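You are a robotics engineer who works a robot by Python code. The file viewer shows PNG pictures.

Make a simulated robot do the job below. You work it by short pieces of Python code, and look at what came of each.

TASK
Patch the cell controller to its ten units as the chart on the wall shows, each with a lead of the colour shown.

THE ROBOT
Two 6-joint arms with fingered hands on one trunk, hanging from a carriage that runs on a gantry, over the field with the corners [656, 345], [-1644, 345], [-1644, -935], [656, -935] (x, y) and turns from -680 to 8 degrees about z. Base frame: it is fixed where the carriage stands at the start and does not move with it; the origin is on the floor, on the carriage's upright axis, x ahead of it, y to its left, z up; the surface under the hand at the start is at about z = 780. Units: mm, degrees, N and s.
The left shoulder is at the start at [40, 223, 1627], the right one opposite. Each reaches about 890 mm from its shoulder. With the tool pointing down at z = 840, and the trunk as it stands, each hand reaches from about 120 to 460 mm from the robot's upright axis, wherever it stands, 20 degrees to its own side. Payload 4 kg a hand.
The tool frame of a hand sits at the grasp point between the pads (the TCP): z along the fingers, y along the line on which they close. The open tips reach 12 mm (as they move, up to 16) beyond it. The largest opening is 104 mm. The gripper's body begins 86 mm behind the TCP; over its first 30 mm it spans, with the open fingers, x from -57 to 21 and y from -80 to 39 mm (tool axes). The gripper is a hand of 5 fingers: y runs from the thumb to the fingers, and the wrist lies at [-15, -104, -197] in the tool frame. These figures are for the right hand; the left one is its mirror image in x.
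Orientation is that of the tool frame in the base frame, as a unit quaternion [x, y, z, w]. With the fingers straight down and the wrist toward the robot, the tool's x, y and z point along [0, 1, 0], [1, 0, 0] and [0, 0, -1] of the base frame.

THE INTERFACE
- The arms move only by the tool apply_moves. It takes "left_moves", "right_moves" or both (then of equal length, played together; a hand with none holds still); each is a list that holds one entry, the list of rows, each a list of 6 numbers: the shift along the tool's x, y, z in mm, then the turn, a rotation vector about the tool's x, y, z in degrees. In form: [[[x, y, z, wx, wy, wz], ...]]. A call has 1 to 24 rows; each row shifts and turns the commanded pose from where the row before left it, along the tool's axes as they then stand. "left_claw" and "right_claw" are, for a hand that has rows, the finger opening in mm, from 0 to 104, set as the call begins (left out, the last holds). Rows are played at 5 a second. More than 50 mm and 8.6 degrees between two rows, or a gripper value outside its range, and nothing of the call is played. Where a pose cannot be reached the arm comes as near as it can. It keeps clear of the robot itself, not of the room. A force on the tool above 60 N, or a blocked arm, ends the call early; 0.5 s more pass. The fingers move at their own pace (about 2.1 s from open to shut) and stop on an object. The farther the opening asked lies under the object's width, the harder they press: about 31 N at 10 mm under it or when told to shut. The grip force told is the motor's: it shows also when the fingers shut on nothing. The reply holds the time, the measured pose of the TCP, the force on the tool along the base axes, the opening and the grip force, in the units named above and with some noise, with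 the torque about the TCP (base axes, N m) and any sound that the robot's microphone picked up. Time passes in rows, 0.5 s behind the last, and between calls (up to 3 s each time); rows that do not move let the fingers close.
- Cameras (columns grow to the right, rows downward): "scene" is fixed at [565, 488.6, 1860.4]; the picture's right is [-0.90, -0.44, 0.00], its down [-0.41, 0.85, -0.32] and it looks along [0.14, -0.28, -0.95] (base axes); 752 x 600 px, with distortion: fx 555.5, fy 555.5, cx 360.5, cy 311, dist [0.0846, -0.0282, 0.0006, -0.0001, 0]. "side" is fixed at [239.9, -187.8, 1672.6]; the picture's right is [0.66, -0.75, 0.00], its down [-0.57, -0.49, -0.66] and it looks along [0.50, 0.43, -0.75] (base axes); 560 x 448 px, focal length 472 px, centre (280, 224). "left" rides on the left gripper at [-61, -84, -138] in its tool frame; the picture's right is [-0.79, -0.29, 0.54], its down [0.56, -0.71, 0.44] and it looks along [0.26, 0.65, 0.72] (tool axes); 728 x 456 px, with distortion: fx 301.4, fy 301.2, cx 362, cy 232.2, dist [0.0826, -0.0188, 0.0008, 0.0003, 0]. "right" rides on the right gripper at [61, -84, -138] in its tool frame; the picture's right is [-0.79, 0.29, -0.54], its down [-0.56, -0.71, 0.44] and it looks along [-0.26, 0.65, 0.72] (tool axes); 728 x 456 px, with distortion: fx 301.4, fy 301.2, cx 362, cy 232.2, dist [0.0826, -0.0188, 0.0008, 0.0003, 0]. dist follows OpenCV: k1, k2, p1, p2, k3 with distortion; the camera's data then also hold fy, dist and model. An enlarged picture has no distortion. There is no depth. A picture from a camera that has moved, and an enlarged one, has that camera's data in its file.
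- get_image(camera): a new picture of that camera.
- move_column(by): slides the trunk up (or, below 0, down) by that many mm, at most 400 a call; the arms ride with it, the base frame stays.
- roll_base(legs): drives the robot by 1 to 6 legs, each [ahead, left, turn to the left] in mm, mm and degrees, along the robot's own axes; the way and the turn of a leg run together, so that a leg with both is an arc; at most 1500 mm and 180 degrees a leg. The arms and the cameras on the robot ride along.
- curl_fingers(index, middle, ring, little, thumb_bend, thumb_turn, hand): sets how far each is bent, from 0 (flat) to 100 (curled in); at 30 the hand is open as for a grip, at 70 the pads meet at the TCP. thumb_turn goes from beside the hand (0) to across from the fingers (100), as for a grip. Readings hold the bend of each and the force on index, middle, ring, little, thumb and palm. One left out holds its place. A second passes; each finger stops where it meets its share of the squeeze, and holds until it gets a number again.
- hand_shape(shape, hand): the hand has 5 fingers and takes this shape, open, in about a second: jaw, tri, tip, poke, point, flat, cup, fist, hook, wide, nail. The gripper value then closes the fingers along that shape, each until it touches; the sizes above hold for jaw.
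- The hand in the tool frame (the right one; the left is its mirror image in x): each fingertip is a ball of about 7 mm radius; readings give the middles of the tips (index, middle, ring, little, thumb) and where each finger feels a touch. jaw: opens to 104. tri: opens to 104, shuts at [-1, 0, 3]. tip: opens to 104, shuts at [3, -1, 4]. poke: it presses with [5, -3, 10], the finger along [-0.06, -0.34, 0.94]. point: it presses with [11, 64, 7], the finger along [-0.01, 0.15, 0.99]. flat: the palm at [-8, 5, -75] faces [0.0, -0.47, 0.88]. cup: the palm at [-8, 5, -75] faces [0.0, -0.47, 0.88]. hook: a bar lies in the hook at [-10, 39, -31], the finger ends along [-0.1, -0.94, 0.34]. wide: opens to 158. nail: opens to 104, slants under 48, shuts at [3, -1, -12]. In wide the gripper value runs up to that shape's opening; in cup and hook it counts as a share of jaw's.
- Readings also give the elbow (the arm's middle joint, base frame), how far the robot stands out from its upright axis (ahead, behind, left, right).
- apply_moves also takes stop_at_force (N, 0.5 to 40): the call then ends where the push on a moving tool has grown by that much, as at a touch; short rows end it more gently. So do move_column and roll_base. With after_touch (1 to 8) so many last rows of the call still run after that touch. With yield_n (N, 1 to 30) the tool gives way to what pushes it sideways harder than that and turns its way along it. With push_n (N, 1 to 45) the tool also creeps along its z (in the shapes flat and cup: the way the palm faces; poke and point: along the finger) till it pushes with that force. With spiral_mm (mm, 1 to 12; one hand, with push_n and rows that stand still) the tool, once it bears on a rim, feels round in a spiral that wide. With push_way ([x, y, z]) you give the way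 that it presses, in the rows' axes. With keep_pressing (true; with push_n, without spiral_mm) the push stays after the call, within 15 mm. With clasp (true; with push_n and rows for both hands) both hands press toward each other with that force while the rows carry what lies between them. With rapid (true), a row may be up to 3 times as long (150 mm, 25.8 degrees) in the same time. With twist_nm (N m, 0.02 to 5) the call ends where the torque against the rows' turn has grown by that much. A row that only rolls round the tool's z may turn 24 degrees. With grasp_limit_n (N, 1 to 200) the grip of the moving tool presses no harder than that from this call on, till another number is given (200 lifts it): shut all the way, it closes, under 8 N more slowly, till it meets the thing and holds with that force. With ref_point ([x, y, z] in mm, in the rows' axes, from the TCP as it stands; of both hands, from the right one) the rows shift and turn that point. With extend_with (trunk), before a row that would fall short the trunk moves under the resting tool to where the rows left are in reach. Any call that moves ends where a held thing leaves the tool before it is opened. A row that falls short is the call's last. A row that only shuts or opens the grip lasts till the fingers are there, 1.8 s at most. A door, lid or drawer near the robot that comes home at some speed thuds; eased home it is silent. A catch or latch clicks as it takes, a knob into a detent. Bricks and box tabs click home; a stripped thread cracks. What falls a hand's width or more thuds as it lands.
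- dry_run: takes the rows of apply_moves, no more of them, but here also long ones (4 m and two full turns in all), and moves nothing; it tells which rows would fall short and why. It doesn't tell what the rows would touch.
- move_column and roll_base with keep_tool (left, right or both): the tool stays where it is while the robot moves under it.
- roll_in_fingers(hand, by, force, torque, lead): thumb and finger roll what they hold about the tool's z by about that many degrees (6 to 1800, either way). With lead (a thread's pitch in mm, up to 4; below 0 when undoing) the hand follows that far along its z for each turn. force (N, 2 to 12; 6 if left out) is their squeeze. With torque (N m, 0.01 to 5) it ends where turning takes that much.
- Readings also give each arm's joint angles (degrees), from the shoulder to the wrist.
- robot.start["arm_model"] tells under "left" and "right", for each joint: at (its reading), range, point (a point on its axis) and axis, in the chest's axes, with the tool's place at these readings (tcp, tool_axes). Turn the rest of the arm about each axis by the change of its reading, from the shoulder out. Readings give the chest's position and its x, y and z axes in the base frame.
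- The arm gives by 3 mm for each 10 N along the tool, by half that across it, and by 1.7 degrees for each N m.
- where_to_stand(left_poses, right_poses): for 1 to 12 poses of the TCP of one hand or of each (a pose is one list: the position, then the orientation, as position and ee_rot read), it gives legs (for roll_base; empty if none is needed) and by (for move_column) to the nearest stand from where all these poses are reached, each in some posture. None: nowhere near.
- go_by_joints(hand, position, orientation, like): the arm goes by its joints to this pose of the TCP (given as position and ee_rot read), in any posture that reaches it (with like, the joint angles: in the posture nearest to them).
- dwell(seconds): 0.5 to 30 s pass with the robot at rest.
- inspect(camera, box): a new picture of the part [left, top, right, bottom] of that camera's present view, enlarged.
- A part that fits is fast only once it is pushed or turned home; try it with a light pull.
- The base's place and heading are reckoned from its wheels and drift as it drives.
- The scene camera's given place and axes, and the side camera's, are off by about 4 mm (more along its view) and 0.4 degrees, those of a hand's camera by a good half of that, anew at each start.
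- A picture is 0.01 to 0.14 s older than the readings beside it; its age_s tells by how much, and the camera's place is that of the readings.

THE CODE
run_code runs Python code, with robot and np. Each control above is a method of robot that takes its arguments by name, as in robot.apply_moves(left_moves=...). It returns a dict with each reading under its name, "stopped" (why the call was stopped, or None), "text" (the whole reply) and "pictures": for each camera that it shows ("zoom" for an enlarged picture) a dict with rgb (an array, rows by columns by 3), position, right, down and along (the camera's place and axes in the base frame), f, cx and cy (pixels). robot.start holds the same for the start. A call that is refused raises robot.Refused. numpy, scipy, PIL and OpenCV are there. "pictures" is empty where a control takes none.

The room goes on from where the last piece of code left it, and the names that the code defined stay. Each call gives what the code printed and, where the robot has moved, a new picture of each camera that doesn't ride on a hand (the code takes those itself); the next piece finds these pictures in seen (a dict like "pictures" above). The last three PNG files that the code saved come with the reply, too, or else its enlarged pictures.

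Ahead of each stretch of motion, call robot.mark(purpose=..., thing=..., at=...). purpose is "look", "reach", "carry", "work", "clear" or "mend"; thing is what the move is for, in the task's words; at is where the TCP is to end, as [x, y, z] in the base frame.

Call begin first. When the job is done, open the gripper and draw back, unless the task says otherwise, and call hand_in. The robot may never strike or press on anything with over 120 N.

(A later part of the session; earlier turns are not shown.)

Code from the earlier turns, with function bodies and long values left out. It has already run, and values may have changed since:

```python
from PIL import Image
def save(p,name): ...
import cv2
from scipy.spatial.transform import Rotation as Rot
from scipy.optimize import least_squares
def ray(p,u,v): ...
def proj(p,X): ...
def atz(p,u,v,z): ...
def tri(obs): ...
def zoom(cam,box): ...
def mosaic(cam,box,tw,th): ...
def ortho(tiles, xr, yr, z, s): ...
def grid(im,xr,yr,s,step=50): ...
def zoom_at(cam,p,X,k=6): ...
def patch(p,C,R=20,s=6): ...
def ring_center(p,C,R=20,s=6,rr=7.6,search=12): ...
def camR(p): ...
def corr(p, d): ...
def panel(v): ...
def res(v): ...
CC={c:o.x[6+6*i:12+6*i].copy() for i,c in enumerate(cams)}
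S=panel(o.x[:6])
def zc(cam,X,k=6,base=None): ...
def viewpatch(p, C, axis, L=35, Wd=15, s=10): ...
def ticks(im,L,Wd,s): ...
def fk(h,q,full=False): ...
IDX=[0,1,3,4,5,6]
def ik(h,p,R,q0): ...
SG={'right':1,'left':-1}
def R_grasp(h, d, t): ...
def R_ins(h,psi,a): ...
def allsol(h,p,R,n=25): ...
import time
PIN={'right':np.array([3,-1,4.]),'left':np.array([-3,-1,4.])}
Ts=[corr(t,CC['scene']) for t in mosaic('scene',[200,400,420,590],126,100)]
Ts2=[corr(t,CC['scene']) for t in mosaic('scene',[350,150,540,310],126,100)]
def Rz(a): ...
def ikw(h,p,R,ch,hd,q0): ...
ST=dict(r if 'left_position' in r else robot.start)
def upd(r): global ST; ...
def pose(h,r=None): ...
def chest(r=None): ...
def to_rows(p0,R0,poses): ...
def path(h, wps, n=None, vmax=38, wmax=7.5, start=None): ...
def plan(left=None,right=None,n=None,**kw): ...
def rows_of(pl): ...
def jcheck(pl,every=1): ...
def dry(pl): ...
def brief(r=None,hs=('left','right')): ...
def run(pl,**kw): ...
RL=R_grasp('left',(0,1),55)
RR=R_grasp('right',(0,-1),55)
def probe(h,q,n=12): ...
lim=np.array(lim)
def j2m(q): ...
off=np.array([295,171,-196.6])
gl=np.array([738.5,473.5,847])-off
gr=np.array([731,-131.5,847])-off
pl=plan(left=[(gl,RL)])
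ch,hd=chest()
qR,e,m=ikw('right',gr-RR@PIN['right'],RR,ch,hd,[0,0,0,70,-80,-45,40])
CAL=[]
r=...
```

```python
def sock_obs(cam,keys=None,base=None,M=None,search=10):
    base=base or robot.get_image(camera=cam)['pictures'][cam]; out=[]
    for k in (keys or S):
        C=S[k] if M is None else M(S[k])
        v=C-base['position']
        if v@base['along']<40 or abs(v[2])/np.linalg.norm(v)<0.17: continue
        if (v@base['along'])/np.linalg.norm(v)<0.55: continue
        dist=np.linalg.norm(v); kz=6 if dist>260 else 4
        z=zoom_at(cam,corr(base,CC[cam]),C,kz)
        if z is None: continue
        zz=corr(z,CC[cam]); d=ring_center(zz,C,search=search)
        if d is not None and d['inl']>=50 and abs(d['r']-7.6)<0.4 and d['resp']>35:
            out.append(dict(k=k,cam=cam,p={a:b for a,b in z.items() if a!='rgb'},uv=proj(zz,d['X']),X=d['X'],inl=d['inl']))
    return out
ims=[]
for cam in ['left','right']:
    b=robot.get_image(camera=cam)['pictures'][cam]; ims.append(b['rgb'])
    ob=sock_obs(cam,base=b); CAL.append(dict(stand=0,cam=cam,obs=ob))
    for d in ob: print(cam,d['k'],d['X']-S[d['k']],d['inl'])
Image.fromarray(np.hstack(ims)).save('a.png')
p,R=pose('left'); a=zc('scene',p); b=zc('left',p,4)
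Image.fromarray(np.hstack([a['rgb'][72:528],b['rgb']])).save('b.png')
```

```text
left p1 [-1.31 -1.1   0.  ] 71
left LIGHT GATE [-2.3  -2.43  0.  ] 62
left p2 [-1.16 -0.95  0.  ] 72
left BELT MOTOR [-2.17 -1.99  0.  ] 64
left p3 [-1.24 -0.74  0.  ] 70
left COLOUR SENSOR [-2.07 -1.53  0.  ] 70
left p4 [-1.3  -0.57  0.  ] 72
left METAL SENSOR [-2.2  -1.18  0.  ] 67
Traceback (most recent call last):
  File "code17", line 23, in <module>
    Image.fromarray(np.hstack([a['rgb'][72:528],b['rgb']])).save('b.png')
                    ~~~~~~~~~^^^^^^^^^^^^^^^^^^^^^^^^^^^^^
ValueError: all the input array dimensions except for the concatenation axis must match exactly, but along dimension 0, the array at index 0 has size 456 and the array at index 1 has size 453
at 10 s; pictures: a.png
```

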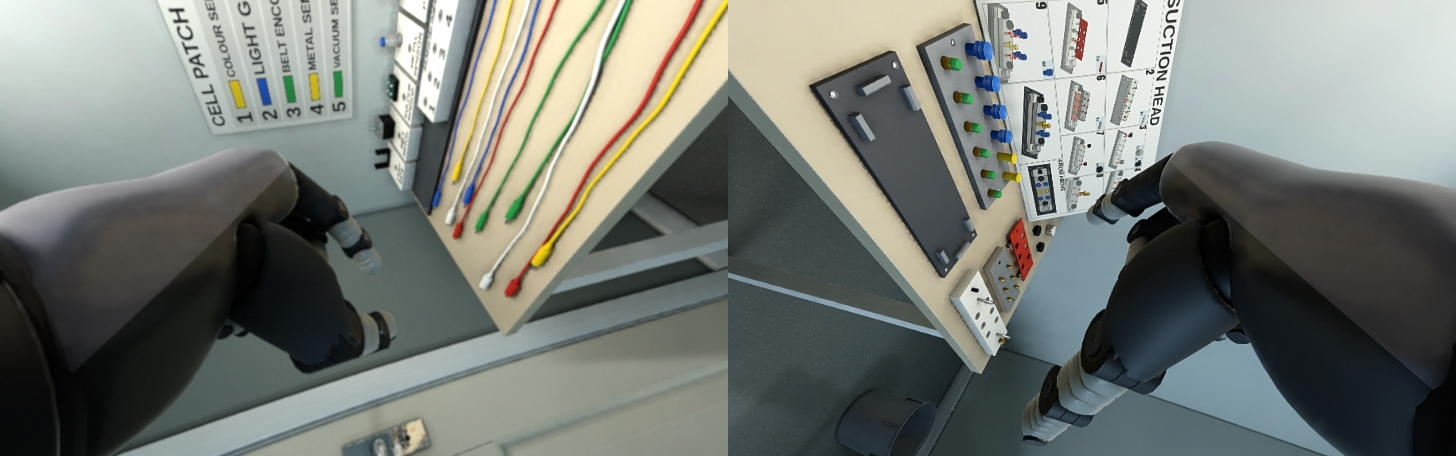

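```python
def sheet(ims,name,cols=2,w=None):
    ims=[i['rgb'] if isinstance(i,dict) else i for i in ims if i is not None]
    if w: ims=[cv2.resize(i,(w,int(i.shape[0]*w/i.shape[1])),interpolation=cv2.INTER_AREA) for i in ims]
    H=max(i.shape[0] for i in ims); W=max(i.shape[1] for i in ims); n=len(ims); rws=(n+cols-1)//cols
    o=np.zeros((H*rws,W*min(cols,n),3),np.uint8)
    for k,i in enumerate(ims): o[(k//cols)*H:(k//cols)*H+i.shape[0],(k%cols)*W:(k%cols)*W+i.shape[1]]=i
    Image.fromarray(o).save(name)
def img(cam): return robot.get_image(camera=cam)['pictures'][cam]
def drive(x,y,hd=0,**kw):
    bx,by,bh=ST['robot x, y, heading']; d=Rz(bh).T@np.array([x-bx,y-by,0])
    return upd(robot.roll_base(legs=[[float(d[0]),float(d[1]),float(hd-bh)]],**kw))
robot.mark(purpose='reach',thing='yellow lead for port 1, both plugs',at=[738,473,847])
r=drive(295,171); brief()
if not r['stopped']:
    r=upd(robot.move_column(by=1430-ST['chest position'][2])); brief()
sheet([img('left'),img('right')],'a.png')
```

```text
t 12.6 stopped: None base [295.5, 168.9, -0.4] chest z 1626.9 {}
  left [742.4, 470.0, 1048.5] F [0.2, 0.0, 0.2] w 23.5 grip 0.2 tips [-6.7, 17.6, 4.1] [-0.2, -20.1, 3.1] ff [0.0, 0.0, 0.0, 0.1, 0.0, 0.0] q [ -3. -10.  66. -89. -46.  36.]
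  right [734.0, -131.8, 1047.8] F [-0.1, 0.1, 0.4] w 104.1 grip 0.1 tips [10.9, 58.4, 2.8] [0.4, -60.0, 1.4] ff [0.0, 0.0, 0.0, 0.0, 0.0, 0.0] q [ -4. -10.  67. -89. -46.  36.]
t 15.5 stopped: None base [296.0, 169.1, -0.4] chest z 1432.6 {}
  left [742.4, 469.1, 851.3] F [0.4, -0.3, -0.9] w 23.5 grip 0.1 tips [-6.7, 17.6, 4.1] [-0.2, -20.1, 3.1] ff [0.0, 0.0, 0.1, 0.1, 0.1, 0.0] q [ -3. -10.  65. -89. -46.  36.]
  right [734.4, -130.8, 852.7] F [-0.2, 1.2, 0.1] w 104.1 grip 0.0 tips [10.9, 58.4, 2.8] [0.4, -60.0, 1.4] ff [0.0, 0.0, 0.1, 0.0, 0.0, 0.1] q [ -4. -10.  66. -90. -46.  36.]
at 16 s; pictures: scene, side, a.png
```

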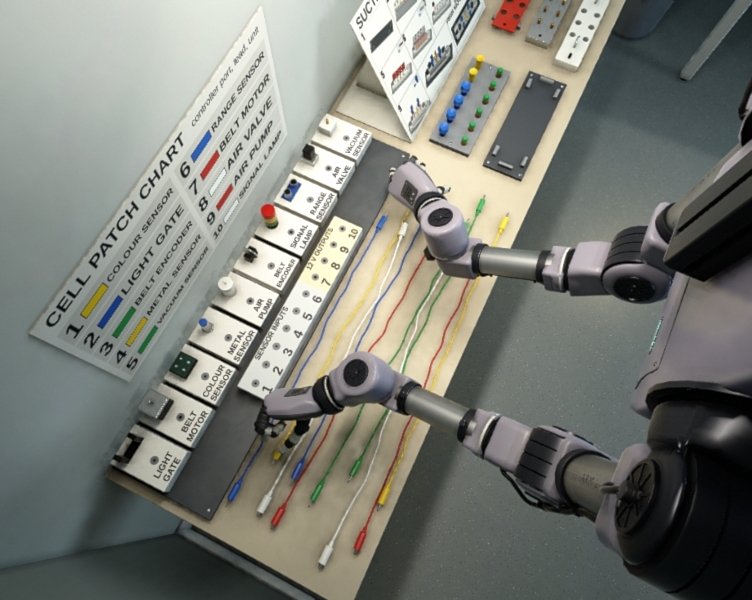

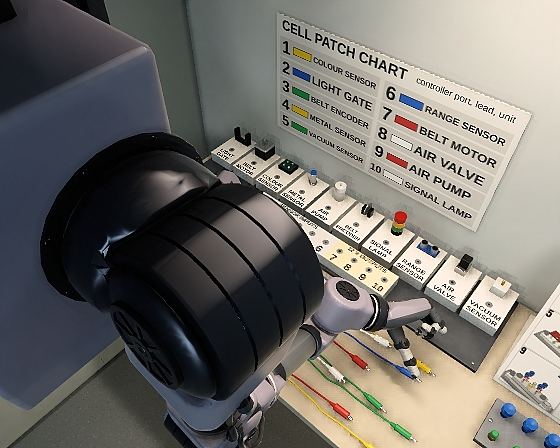

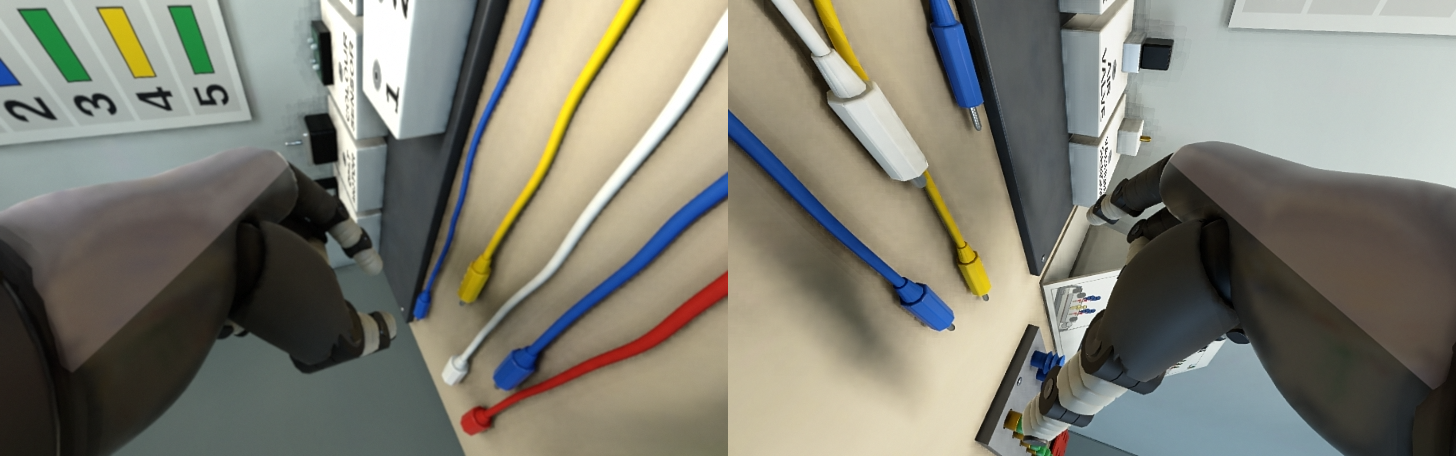

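```python
DIM={'thin':dict(D=11,pr=1.75,pl=14,b0=4.1),'thick':dict(D=13,pr=2.75,pl=9.5,b0=4.5)}
KIND={'yellow':'thin','blue':'thin','green':'thin','red':'thick','white':'thick'}
def plug_parts(kind):
    d=DIM[kind]; a8=np.radians(22.5+45*np.arange(8)); rc=d['D']/2/np.cos(np.pi/8); a=np.linspace(0,2*np.pi,20,endpoint=False)
    def ringp(u,r,an): return np.stack([np.full(len(an),u),r*np.cos(an),r*np.sin(an)],1)
    body=np.vstack([ringp(0,rc,a8),ringp(-29.2,rc,a8),ringp(-30,rc-0.8,a8)])
    boot=np.vstack([ringp(-30,d['b0'],a),ringp(-40,2.8,a)])
    pin=np.vstack([ringp(0,d['pr'],a),ringp(d['pl']-2.5,d['pr'],a),ringp(d['pl']-0.5,d['pr']*0.62,a),ringp(d['pl'],d['pr']*0.3,a)])
    return [body,boot,pin]
def contour(p,kind,O,A,step=5):
    # O origin (front of the body), A axes (columns; first = pin direction). returns model points, 2d normals, part ids
    parts=plug_parts(kind); hulls=[]; 
    for V in parts:
        uv=proj(p,V@A.T+O).astype(np.float32); idx=cv2.convexHull(uv,returnPoints=False)[:,0]; hulls.append((V[idx],uv[idx]))
    P=[];N=[];I=[]
    for k,(V,uv) in enumerate(hulls):
        c=uv.mean(0); n=len(uv); acc=step/2
        for i in range(n):
            a,b=uv[i],uv[(i+1)%n]; L=np.linalg.norm(b-a)
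            if L<1e-3: continue
            nr=np.array([b[1]-a[1],a[0]-b[0]])/L
            if nr@(a-c)<0: nr=-nr
            while acc<L:
                t=acc/L; q=a+t*(b-a); acc+=step
                if any(cv2.pointPolygonTest(hulls[j][1],(float(q[0]),float(q[1])),True)>-1 for j in range(3) if j!=k): continue
                X=V[i]+t*(V[(i+1)%n]-V[i])
                if k==1 and X[0]<-39.9: continue
                P.append(X);N.append(nr);I.append(k)
            acc-=L
    return np.array(P),np.array(N),np.array(I)
def feat(p):
    if 'lab' not in p:
        f=p['rgb'].astype(np.float32); f=cv2.GaussianBlur(f,(0,0),1.0); s=f.sum(2,keepdims=True)+40
        p['lab']=np.concatenate([f/s*330,np.log(s)*45],2).astype(np.float32)
    return p['lab']
def profiles(p,uv,N,W):
    t=np.arange(-W-2,W+2.01,1.0); F=feat(p)
    pr=cv2.remap(F,(uv[:,:1]+N[:,:1]*t).astype(np.float32),(uv[:,1:]+N[:,1:]*t).astype(np.float32),cv2.INTER_LINEAR,borderMode=cv2.BORDER_REPLICATE)
    g=np.linalg.norm(pr[:,3:-1]-pr[:,1:-3],axis=2); return t[2:-2],g,pr[:,2:-2]
def colness(p,color):
    k='c_'+color
    if k not in p:
        h=cv2.cvtColor(cv2.GaussianBlur(p['rgb'],(0,0),1.0),cv2.COLOR_RGB2HSV).astype(np.float32); H,Sa,V=h[...,0]*2,h[...,1]/255,h[...,2]/255
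        if color=='white': m=np.clip((V-0.45)/0.2,0,1)*np.clip((0.17-Sa)/0.06,0,1)
        else:
            h0,s0={'yellow':(51,0.58),'blue':(218,0.45),'green':(135,0.35),'red':(0,0.42)}[color]
            dh=np.abs((H-h0+180)%360-180); m=np.clip(({'yellow':16}.get(color,34)-dh)/8,0,1)*np.clip((Sa-s0)/0.12+0.5,0,1)*np.clip((V-0.1)/0.08,0,1)
        p[k]=m
    return p[k]
def samp(F,uv): return cv2.remap(F,uv[:,:1].astype(np.float32),uv[:,1:].astype(np.float32),cv2.INTER_LINEAR,borderMode=cv2.BORDER_REPLICATE)[:,0]
def fit_plug(views,color,posef,sig,x0=None,coarse=True,verbose=False,occl=None,Ws=(10,7,5,3,3)):
    # posef(x,i)->(O,A) in the frame of view i ; sig: prior sigmas
    kind=KIND[color]; sig=np.array(sig,float); x=np.zeros(len(sig)) if x0 is None else np.array(x0,float)
    def cont(x,step):
        out=[]
        for i,p in enumerate(views):
            O,A=posef(x,i); P,N,I=contour(p,kind,O,A,step)
            uv=proj(p,P@A.T+O); H,W=p['rgb'].shape[:2]; k=(uv[:,0]>3)&(uv[:,0]<W-4)&(uv[:,1]>3)&(uv[:,1]<H-4)
            if occl is not None: k&=~occl(i,P@A.T+O)
            out.append((P[k],N[k],I[k]))
        return out
    if coarse:
        rs=np.random.RandomState(1); C=cont(x,7)
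        def score(x,blur):
            s=0
            for i,(p,(P,N,I)) in enumerate(zip(views,C)):
                if len(P)<3: continue
                O,A=posef(x,i); uv=proj(p,P@A.T+O); key=('b',color,blur)
                if key not in p:
                    F=cv2.GaussianBlur(feat(p),(0,0),blur); p[key]=(F,cv2.GaussianBlur(colness(p,color),(0,0),blur))
                F,Cn=p[key]; d=blur*1.2+1
                g=np.linalg.norm(samp(F,uv+N*d)-samp(F,uv-N*d),axis=1); ci=samp(Cn,uv-N*d); co=samp(Cn,uv+N*d)
                s+=np.sum(np.where(I<2,np.tanh(g/25)*(0.3+0.4*ci)+(ci-co)*(0.3 if color=='white' else 0.8),np.tanh(g/25)*0.8*(1-ci*0.7)))
            return s-0.5*np.sum((x/sig)**2)
        for blur,sc,n in [(5,1.0,350),(3,0.35,250),(1.5,0.12,200)]:
            best=score(x,blur)
            for it in range(n):
                xx=x+rs.randn(len(x))*sig*sc*rs.choice([1,0.5,0.2])*(rs.rand(len(x))<0.7); s=score(xx,blur)
                if s>best: best,x=s,xx
            C=cont(x,7)
    for W in Ws:
        C=cont(x,4); T=[]
        for i,(p,(P,N,I)) in enumerate(zip(views,C)):
            if len(P)<3: T.append(None); continue
            O,A=posef(x,i); uv=proj(p,P@A.T+O); t,g,pr=profiles(p,uv,N,W)
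            gw=g*np.exp(-0.5*(t/(W*0.8))**2); j=np.clip(gw.argmax(1),1,len(t)-2); ar=np.arange(len(j))
            a,b,c=g[ar,j-1],g[ar,j],g[ar,j+1]; ok=(b>=a)&(b>=c)&(b>4); dt=t[j]+np.clip(0.5*(a-c)/(a-2*b+c-1e-6),-.5,.5)
            tg=uv+N*dt[:,None]
            if color!='white':
                ci=samp(colness(p,color),tg-N*3.5); ok&=(I==2)|(ci>0.4)
            T.append((P[ok],N[ok],tg[ok],np.tanh(b[ok]/14)))
        def rf(x):
            r=[x/sig]
            for i,(p,tt) in enumerate(zip(views,T)):
                if tt is None or len(tt[0])<2: continue
                O,A=posef(x,i); e=((proj(p,tt[0]@A.T+O)-tt[2])*tt[1]).sum(1); c=max(W/4,1.0)
                r.append(np.sign(e)*c*np.sqrt(np.log1p((e/c)**2))*tt[3]/1.6)
            return np.concatenate(r)
        o=least_squares(rf,x,x_scale=sig,max_nfev=20); x=o.x
    sd=np.sqrt(np.diag(np.linalg.inv(o.jac.T@o.jac))); ov=[]; q=[]
    for i,(p,(P,N,I)) in enumerate(zip(views,cont(x,5))):
        O,A=posef(x,i); im=p['rgb'].copy()
        if len(P)>1:
            for u in proj(p,P@A.T+O): cv2.circle(im,(int(round(u[0])),int(round(u[1]))),1,(255,0,255),-1)
        tt=T[i]
        q.append((int((np.abs(((proj(p,tt[0]@A.T+O)-tt[2])*tt[1]).sum(1))<1.5).sum()) if tt is not None and len(tt[0])>1 else 0,len(C[i][0])))
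        c=proj(p,O-A[:,0]*12); s=np.linalg.norm(O-p['position']); h=int(max(p['f']*38/s,60)); h=min(h,min(im.shape[:2])//2)
        x0_=int(np.clip(c[0]-h,0,im.shape[1]-2*h)); y0_=int(np.clip(c[1]-h,0,im.shape[0]-2*h))
        ov.append(cv2.resize(im[y0_:y0_+2*h,x0_:x0_+2*h],(360,360),interpolation=cv2.INTER_CUBIC))
    return dict(x=x,sd=sd,q=q,ov=ov)
def flatA(yaw):
    c,s=np.cos(np.radians(yaw)),np.sin(np.radians(yaw)); return np.array([[c,-s,0],[s,c,0],[0,0,1.]])
def table_plug(cam,color,xy,yaw,sig=(3,3,4,0.3),k=None,view=None):
    z=780+DIM[KIND[color]]['D']/2; O0=np.array([xy[0],xy[1],z])
    v=view or zc(cam,O0-flatA(yaw)[:,0]*12,k or (6 if cam in('scene','side') else 4))
    f=lambda x,i:(O0+np.array([x[0],x[1],x[3]]),flatA(yaw+x[2]))
    o=fit_plug([v],color,f,sig); o['O'],o['A']=f(o['x'],0); o['yaw']=yaw+o['x'][2]
    print(cam,color,'front',o['O'],'yaw %.1f'%o['yaw'],'sd',o['sd'],o['q']); return o
t0=time.time()
a=table_plug('left','yellow',(738.5,492.5),90,(4,4,3,1.0)); b=table_plug('right','yellow',(731,-150.5),-92,(4,4,3,1.0))
def best_tile(T,X):
    return max(T,key=lambda t:min(*proj(t,X),t['rgb'].shape[1]-proj(t,X)[0],t['rgb'].shape[0]-proj(t,X)[1]))
c=table_plug('scene','yellow',(738.5,492.5),90,(2,2,3,0.05),view=best_tile(Ts,(738,480,785))); d=table_plug('scene','yellow',(731,-150.5),-92,(2,2,3,0.05),view=best_tile(Ts2,(731,-138,785)))
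sheet(a['ov']+b['ov']+c['ov']+d['ov'],'a.png',4); print(time.time()-t0)
```

```text
left yellow front [736.63 493.19 785.13] yaw 89.5 sd [0.26 0.51 0.17 0.31] [(101, 122)]
right yellow front [ 731.29 -145.45  786.27] yaw -91.4 sd [0.28 0.54 0.14 0.32] [(105, 133)]
scene yellow front [738.69 492.94 785.5 ] yaw 89.3 sd [0.09 0.2  0.26 0.05] [(83, 98)]
scene yellow front [ 730.44 -148.19  785.5 ] yaw -91.2 sd [0.13 0.33 0.4  0.05] [(62, 71)]
3.652512311935425
at 16 s; pictures: a.png
```

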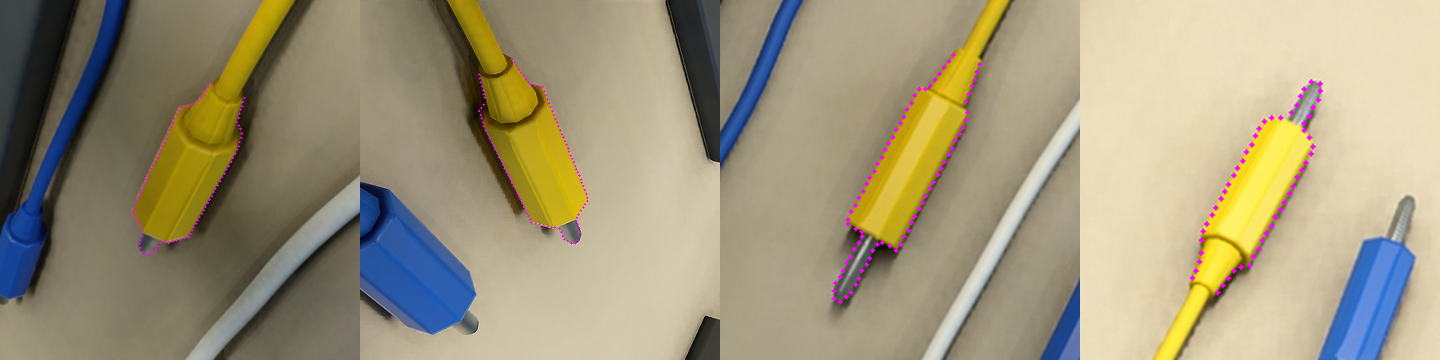

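```python
AA=39
def pframe(h,a=None):
    a=np.radians(a or AA); s=SG[h]; y=np.array([5.9*s,25,1.1]); y/=np.linalg.norm(y)
    d=np.array([-s*np.sin(a),0,np.cos(a)]); d-=y*(d@y); d/=np.linalg.norm(d)
    return np.stack([d,y,np.cross(d,y)],1)
PF={h:pframe(h) for h in SG}
PIN={'right':np.array([3.15,-1.15,3.65]),'left':np.array([-3.15,-1.15,3.65])}
def Rg(h,yaw):
    d=flatA(yaw)[:,0]; y=np.array([-d[1],d[0],0])*SG[h]
    return np.stack([d,y,np.cross(d,y)],1)@PF[h].T
def Ri(h,psi,F=None):
    ps=np.radians(psi); d=np.array([0,0,-1.]); y=np.array([np.sin(ps),-np.cos(ps)*SG[h],0])
    return np.stack([d,y,np.cross(d,y)],1)@(PF[h] if F is None else F).T
def pinch(h,r=None):
    p,R=pose(h,r); return p+R@PIN[h]
def tipsw(h):
    p,R=pose(h); t=np.array(ST[h+'_fingertips']); return (t[[0,4]]@R.T+p).round(1).tolist()
GB=19
G={'left':a['O']-a['A'][:,0]*GB+[1.0,0,0],'right':b['O']-b['A'][:,0]*GB}
RG={'left':Rg('left',a['yaw']),'right':Rg('right',b['yaw'])}
for h in G: print(h,G[h],'camera',G[h]+RG[h]@(np.array([61*SG[h],-84,-138])-PIN[h]))
pl=plan(**{h:[(np.r_[G[h][:2],803],RG[h])] for h in G},n=9); dry(pl)
robot.mark(purpose='reach',thing='yellow lead for port 1, both plugs',at=[737,474,787])
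r=run(pl,left_claw=19,right_claw=20); brief()
for h in G: print(h,tipsw(h))
sheet([zc(h,pinch(h)-[0,0,8],3) for h in ('left','right')],'a.png')
```

```text
left [737.45 474.19 785.13] camera [662.63 319.29 811.25]
right [ 731.74 -126.45  786.27] camera [662.17  30.88 812.39]
  left 9 rows; end q [  -1.   -7.   51. -104.  -49.   69.] margin 13 err 0.0 min|q6| 46 max step 4
  right 9 rows; end q [  -0.   -8.   50. -104.  -51.   70.] margin 13 err 0.0 min|q6| 46 max step 4
  dry: every row is in reach
left fingertips at the last pose, as now bent (base frame): [[756.0, 475.0, 803.0], [729.0, 443.0, 843.0], [722.0, 446.0, 859.0], [715.0, 450.0, 875.0], [718.0, 475.0, 801.0]]
right fingertips at the last pose, as now bent (base frame): [[790.0, -130.0, 808.0], [725.0, -95.0, 843.0], [717.0, -97.0, 859.0], [710.0, -101.0, 875.0], [673.0, -120.0, 793.0]]
t 17.8 stopped: None base [296.0, 169.1, -0.4] chest z 1432.6 {}
  left [737.3, 473.8, 807.4] F [-0.3, -0.4, -0.7] w 18.5 grip 0.1 tips [-6.7, 16.1, 4.8] [0.4, -17.5, 2.7] ff [0.1, 0.0, 0.1, 0.0, 0.0, 0.0] q [  -0.   -7.   50. -104.  -48.   70.]
  right [731.5, -125.9, 806.6] F [0.1, 0.4, 0.4] w 20.0 grip 0.0 tips [5.2, 10.4, 1.8] [1.3, -11.6, 2.6] ff [0.0, 0.0, 0.1, 0.0, 0.0, 0.0] q [  -0.   -8.   50. -104.  -51.   69.]
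  > left joints allow a turn about the tool's z of: [150.0, -40.0]
  > right joints allow a turn about the tool's z of: [40.0, -140.0]
left [[754.7, 475.1, 802.8], [720.3, 474.4, 802.4]]
right [[742.9, -125.5, 803.6], [720.6, -125.7, 801.7]]
at 18 s; pictures: scene, side, a.png
```

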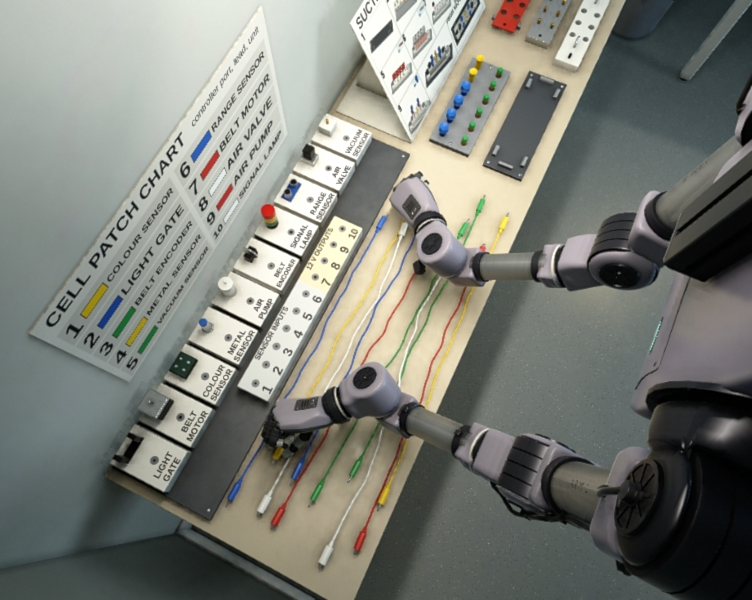

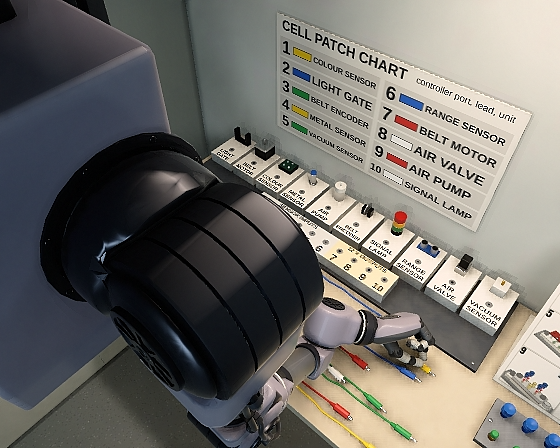

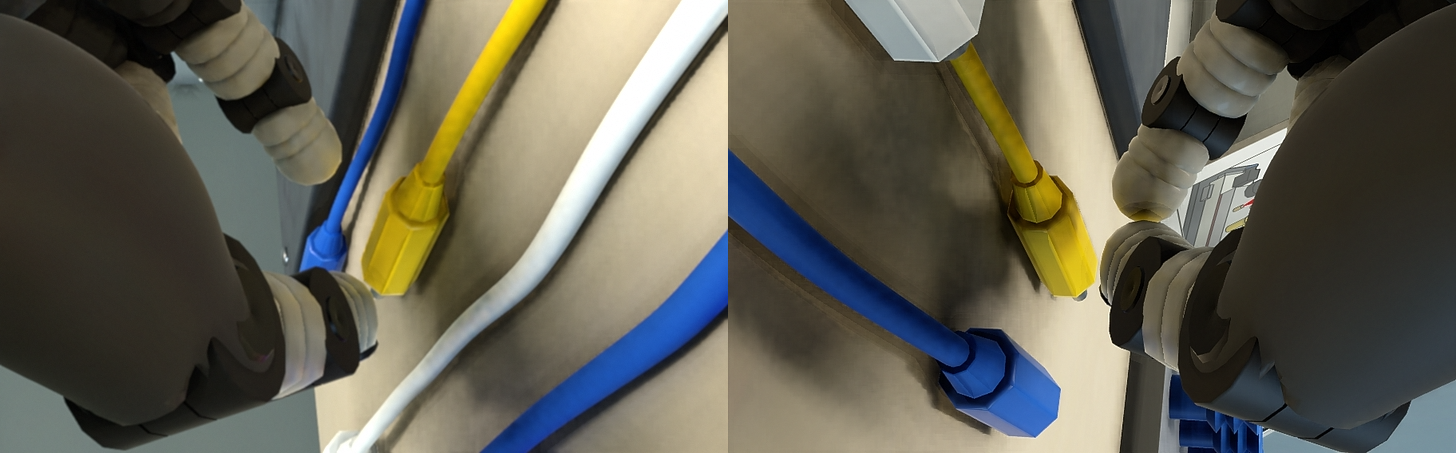

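```python
r=robot.get_image(camera='right'); print([k for k in r.keys()]); print(r['text'][:300])
r=upd(robot.dwell(seconds=0.5)); brief(); print(r['right_bend'],r['left_bend'])
for h in G: print(h,tipsw(h))
sheet([zc(h,pinch(h)-[0,0,8],3) for h in ('left','right')],'a.png')
```

```text
['stopped', 'text', 'taken', 'pictures']
taken
t 18.3 stopped: None base [296.0, 169.1, -0.4] chest z 1432.6 {}
  left [737.2, 473.6, 807.3] F [0.0, -0.6, -0.3] w 18.5 grip 0.0 tips [-6.7, 16.1, 4.8] [0.4, -17.5, 2.7] ff [0.0, 0.0, 0.0, 0.1, 0.1, 0.0] q [  -0.   -7.   50. -104.  -48.   70.]
  right [731.2, -125.9, 806.4] F [-0.6, 0.8, -0.4] w 19.7 grip 0.0 tips [7.0, 16.2, 3.5] [-0.2, -19.1, 3.1] ff [0.0, 0.0, 0.0, 0.0, 0.1, 0.0] q [  -0.   -8.   50. -104.  -51.   69.]
[63.0, 93.0, 95.0, 96.0, 63.0, 100.0] [63.0, 93.0, 95.0, 96.0, 64.0, 100.0]
left [[754.6, 474.9, 802.6], [720.2, 474.2, 802.3]]
right [[748.7, -126.5, 802.2], [712.7, -126.0, 800.8]]
at 18 s; pictures: scene, side, a.png
```

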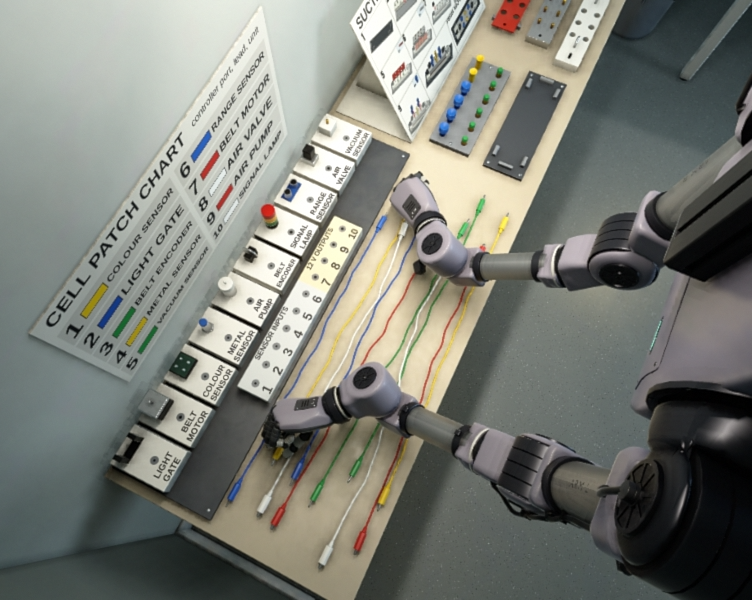

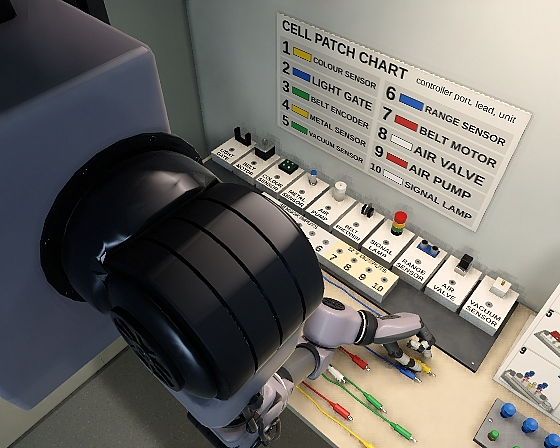

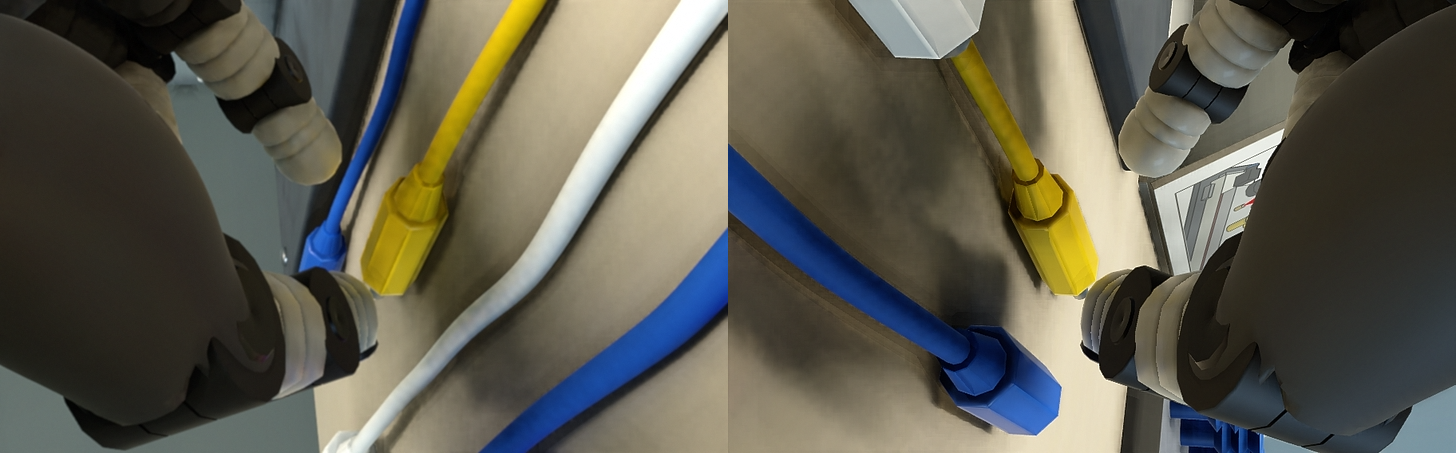

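```python
v=zc('right',pinch('right')-[0,0,8],3); p,R=pose('right')
def tool_at(v,u,w,xp):
    o,d=ray(v,u,w); o=R.T@(o-p); d=R.T@d; return o+d*(xp-o[0])/d[0]
for nm,uv,xp,xc in [('thumb IP',(394,313),8,0),('thumb MCP',(480,335),10,0),('index DIP',(439,62),15,7.5)]:
    t=tool_at(v,*uv,xp); t[0]=xc; print(nm,t,'pinch frame',PF['right'].T@(t-PIN['right']))
e=table_plug('right','blue',(701,-133),-86,(3,3,3,0.5),k=3)
a2=table_plug('left','yellow',a['O'][:2],a['yaw'],(2,2,2,1.0),k=3); b2=table_plug('right','yellow',b['O'][:2],b['yaw'],(2,2,2,1.0),k=3)
s=zc('side',pinch('right'),6); s2=zc('scene',pinch('left'),6)
sheet([s,s2],'a.png'); sheet(e['ov']+a2['ov']+b2['ov'],'b.png',3)
```

```text
thumb IP [  0.   -25.54 -16.16] pinch frame [-16.33 -25.29   9.56]
thumb MCP [  0.   -37.05 -47.15] pinch frame [-41.96 -37.81  26.26]
index DIP [  7.5   23.59 -12.3 ] pinch frame [-12.5   24.37  11.63]
right blue front [ 700.82 -132.54  785.01] yaw -85.9 sd [0.27 0.97 0.41 0.27] [(24, 78)]
left yellow front [737.57 494.21 786.8 ] yaw 88.9 sd [0.41 0.94 0.41 0.24] [(62, 77)]
right yellow front [ 730.25 -144.8   786.39] yaw -90.9 sd [0.38 1.   0.37 0.25] [(60, 79)]
at 18 s; pictures: a.png, b.png
```

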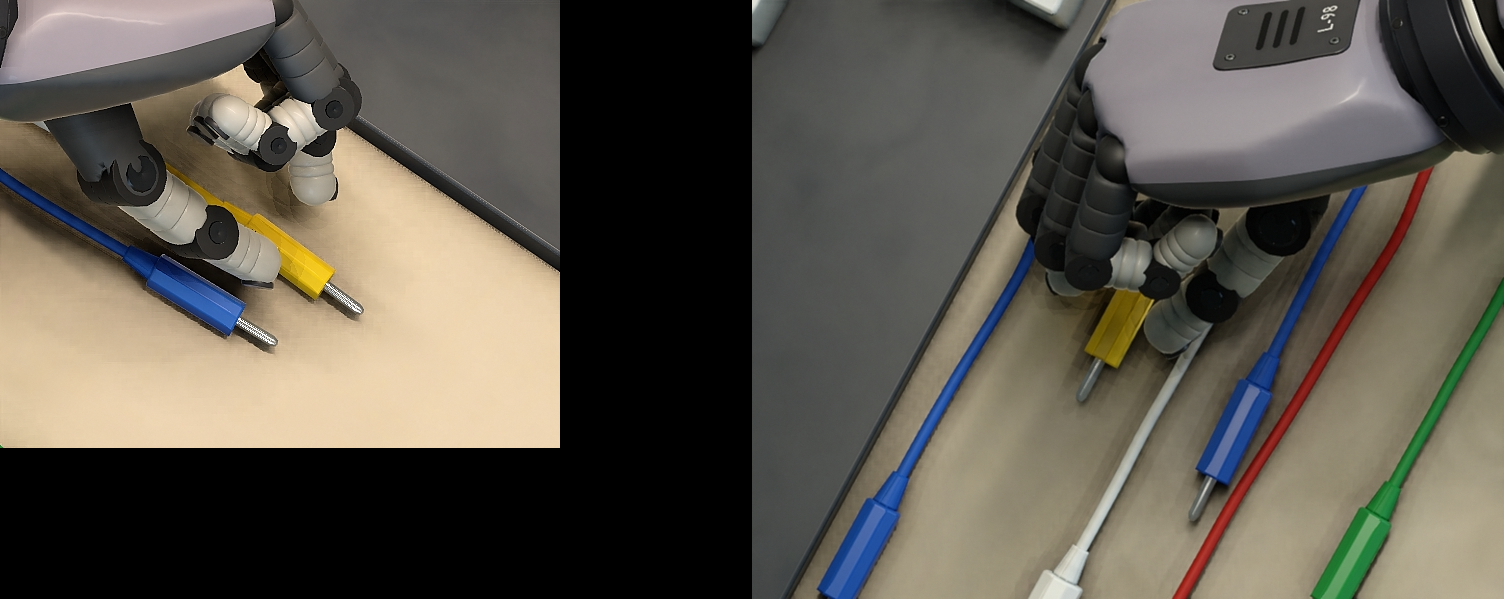

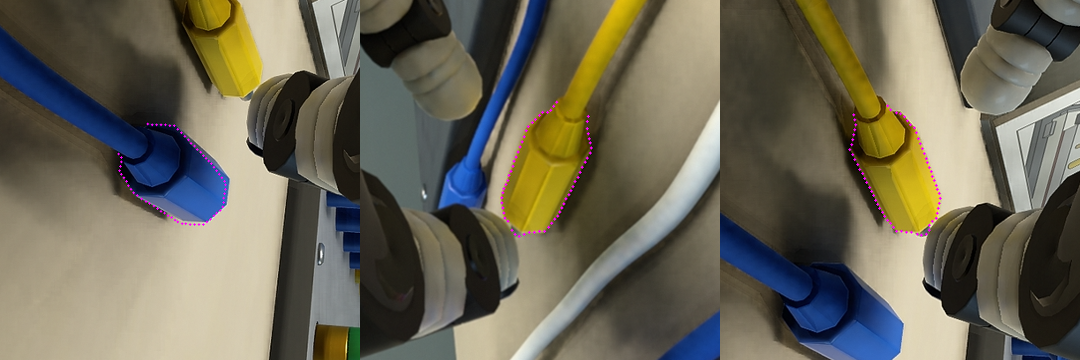

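```python
G['right']=np.array([733.2,-126.2,0]); G['left']=np.array([738.5,474.8,0])
pl=plan(**{h:[(np.r_[G[h][:2],793],RG[h]),(np.r_[G[h][:2],786.5],RG[h])] for h in G},n=6)
r=run(pl,stop_at_force=4); brief()
for h in G: print(h,tipsw(h),pinch(h))
sheet([zc(h,pinch(h),4) for h in ('left','right')],'a.png')
```

```text
t 20.3 stopped: stopped in row 6 (left hand): the force on the tool changed by as much as was asked; the commanded pose now lies on the row's line, as far along as the tool got base [296.0, 169.1, -0.4] chest z 1432.6 {}
  left [740.8, 474.4, 793.5] F [-0.1, 0.9, 2.9] w 20.1 grip 0.1 tips [-6.7, 16.1, 4.8] [1.6, -17.3, 2.6] ff [0.1, 0.0, 0.1, 0.0, 3.0, 0.0] q [   2.   -6.   45. -106.  -49.   74.]
  right [736.1, -125.8, 794.1] F [-0.9, -1.1, 2.3] w 22.1 grip 0.1 tips [7.0, 16.2, 3.5] [-0.1, -17.6, 2.9] ff [0.0, 0.0, 0.1, 0.0, 2.4, 0.0] q [   2.   -8.   44. -106.  -52.   74.]
  > left joints allow a turn about the tool's z of: [140.0, -30.0]
  > right joints allow a turn about the tool's z of: [30.0, -140.0]
  > stopped in row 6 (left hand): the force on the tool changed by as much as was asked; the commanded pose now lies on the row's line, as far along as the tool got
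left [[758.2, 475.7, 788.8], [723.7, 475.7, 789.5]] [740.58 475.24 788.62]
right [[753.6, -126.6, 790.0], [719.1, -125.7, 788.7]] [ 735.85 -126.62  789.22]
at 20 s; pictures: scene, side, a.png
```

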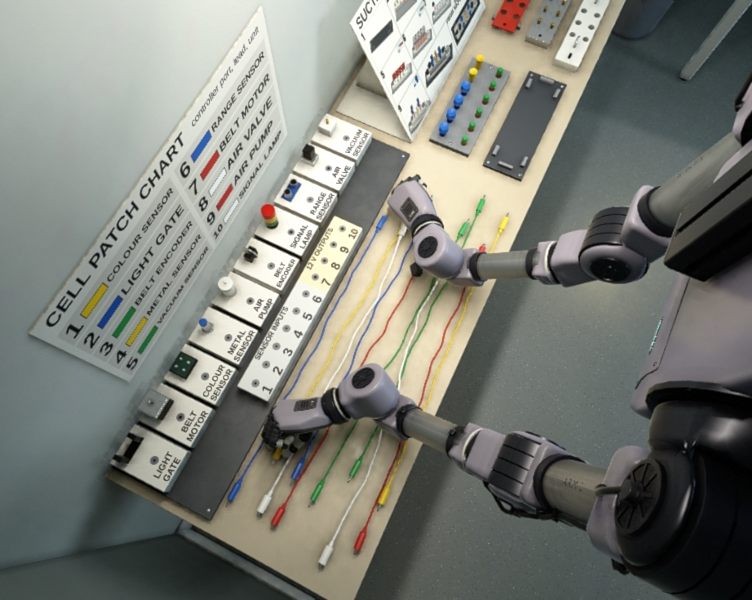

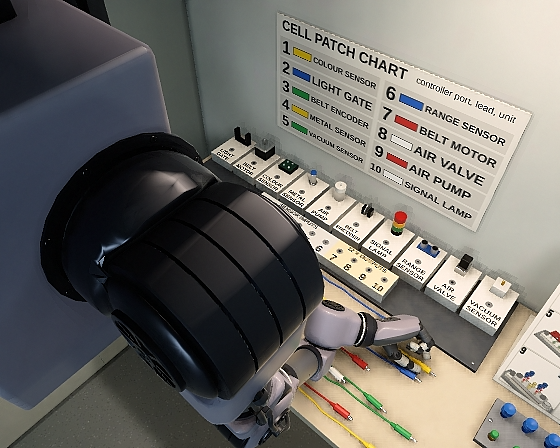

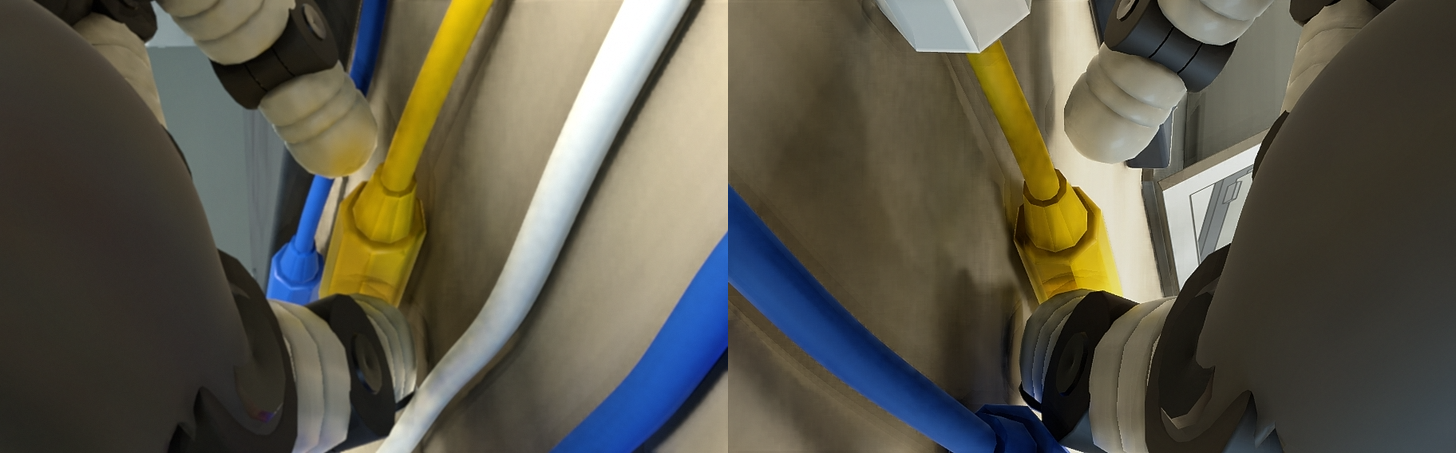

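```python
print(ST['text'])
s=zc('side',pinch('right'),6); s2=zc('scene',pinch('left'),6)
def crop(v,X,h=120,k=3):
    c=proj(v,X); im=v['rgb']; x0=int(np.clip(c[0]-h,0,im.shape[1]-2*h)); y0=int(np.clip(c[1]-h,0,im.shape[0]-2*h))
    return cv2.resize(im[y0:y0+2*h,x0:x0+2*h],None,fx=k,fy=k,interpolation=cv2.INTER_CUBIC)
sheet([crop(s,pinch('right')),crop(s2,pinch('left'))],'a.png')
```

```text
time_s: 20.3
left_position: [740.8, 474.4, 793.5]
left_ee_rot: [0.569, 0.696, 0.358, -0.254]
left_force: [-0.1, 0.9, 2.9]
left_ft_torque: [0.04, 0.06, -0.05]
left_gripper_width: 20.1
left_grip_force: 0.1
left_shape: tip
left_bend: [63.0, 93.0, 95.0, 96.0, 62.0, 100.0]
left_finger forces: [0.1, 0.0, 0.1, 0.0, 3.0, 0.0]
left_fingertips: [[-6.7, 16.1, 4.8], [10.0, -4.3, -47.3], [26.2, -6.9, -54.8], [41.7, -10.0, -61.9], [1.6, -17.3, 2.6]]
left_touch: [-, -, -, -, [-3.4, -19.6, 12.6]]
left_joint angles: [1.8, -6.1, 0.0, 45.2, -106.4, -49.1, 73.8]
left_elbow: [381.4, 356.7, 1091.6]
right_position: [736.1, -125.8, 794.1]
right_ee_rot: [0.707, 0.555, -0.261, 0.352]
right_force: [-0.9, -1.1, 2.3]
right_ft_torque: [-0.04, 0.04, 0.0]
right_gripper_width: 22.1
right_grip_force: 0.1
right_shape: tip
right_bend: [63.0, 93.0, 95.0, 96.0, 62.0, 100.0]
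right_finger forces: [0.0, 0.0, 0.1, 0.0, 2.4, 0.0]
right_fingertips: [[7.0, 16.2, 3.5], [-9.8, -3.8, -47.0], [-25.7, -7.6, -55.7], [-41.9, -10.5, -61.1], [-0.1, -17.6, 2.9]]
right_touch: [-, -, -, -, [2.6, -21.6, 11.6]]
right_joint angles: [2.3, -7.5, 0.0, 44.1, -105.9, -51.8, 74.0]
right_elbow: [382.2, -7.6, 1089.7]
left joints allow a turn about the tool's z of: [140.0, -30.0]
right joints allow a turn about the tool's z of: [30.0, -140.0]
trunk travel left (down, up): [-605.0, 195.0]
robot x, y, heading: [296.0, 169.1, -0.4]
stands out: [485.0, 94.0, 319.0, 309.0]
chest position: [298.6, 170.8, 1432.6]
chest axes: [[1.0, -0.0015, 0.0002], [0.0015, 1.0, 0.0], [-0.0002, 0.0, 1.0]]
stopped in row 6 (left hand): the force on the tool changed by as much as was asked; the commanded pose now lies on the row's line, as far along as the tool got
at 20 s; pictures: a.png
```

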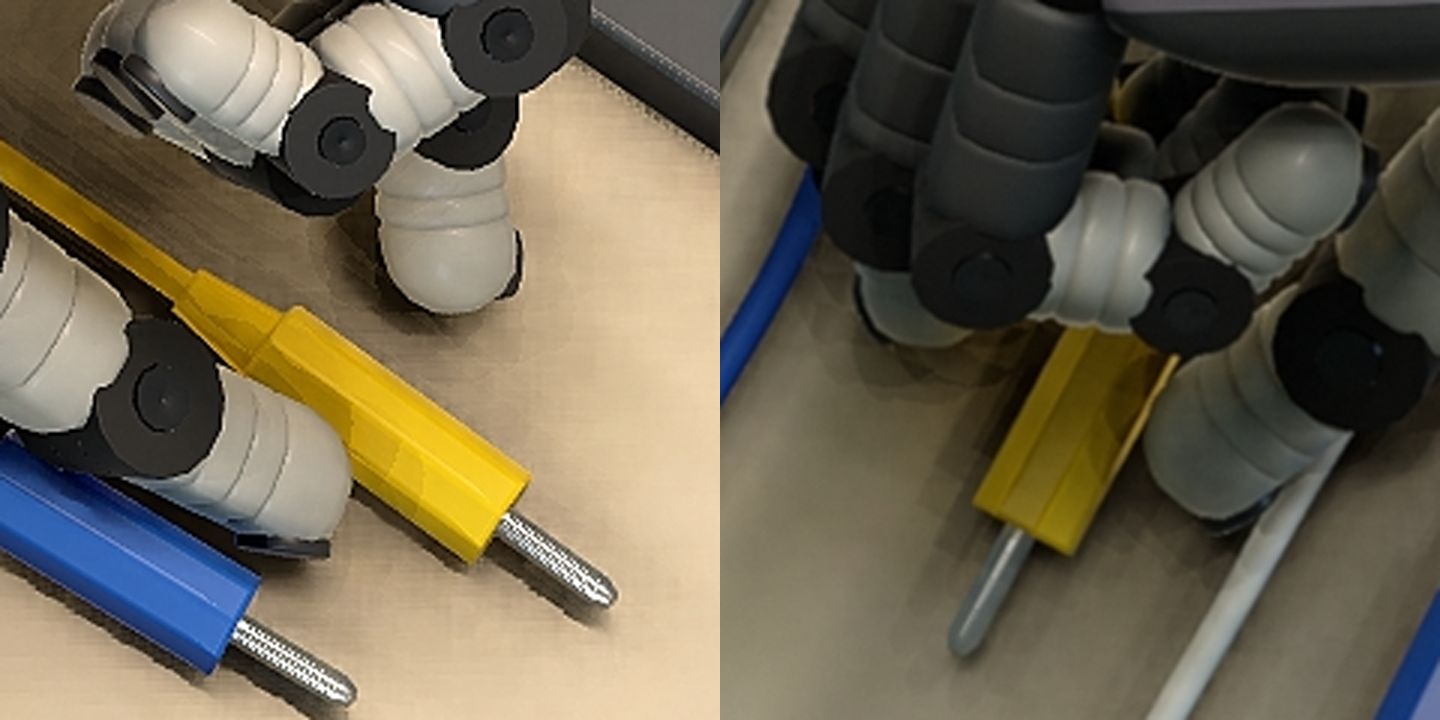

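```python
ims=[]
for h,v,dr in [('right',s,np.array([730.44-730.5,-148.19+145.0,0])),('left',s2,np.array([738.69-737,492.94-493.6,0]))]:
    v2=dict(v); im=v['rgb'].copy(); im=cv2.resize(im,None,fx=3,fy=3,interpolation=cv2.INTER_CUBIC)
    for t in tipsw(h):
        X=np.array(t)+dr; u=proj(v,X)*3+1; cv2.circle(im,(int(u[0]),int(u[1])),int(7*v['f']*3/((X-v['position'])@v['along'])),(255,0,255),1)
    c=(proj(v,pinch(h))*3).astype(int); ims.append(im[c[1]-300:c[1]+300,c[0]-300:c[0]+300])
sheet(ims,'a.png')
ims=[]
for h in ('left','right'):
    v=zc(h,pinch(h),4); im=v['rgb'].copy()
    for t in tipsw(h):
        X=np.array(t); u=proj(v,X); cv2.circle(im,(int(u[0]),int(u[1])),int(7*v['f']/((X-v['position'])@v['along'])),(255,0,255),1)
    ims.append(im)
sheet(ims,'b.png')
```

```text
at 20 s; pictures: a.png, b.png
```

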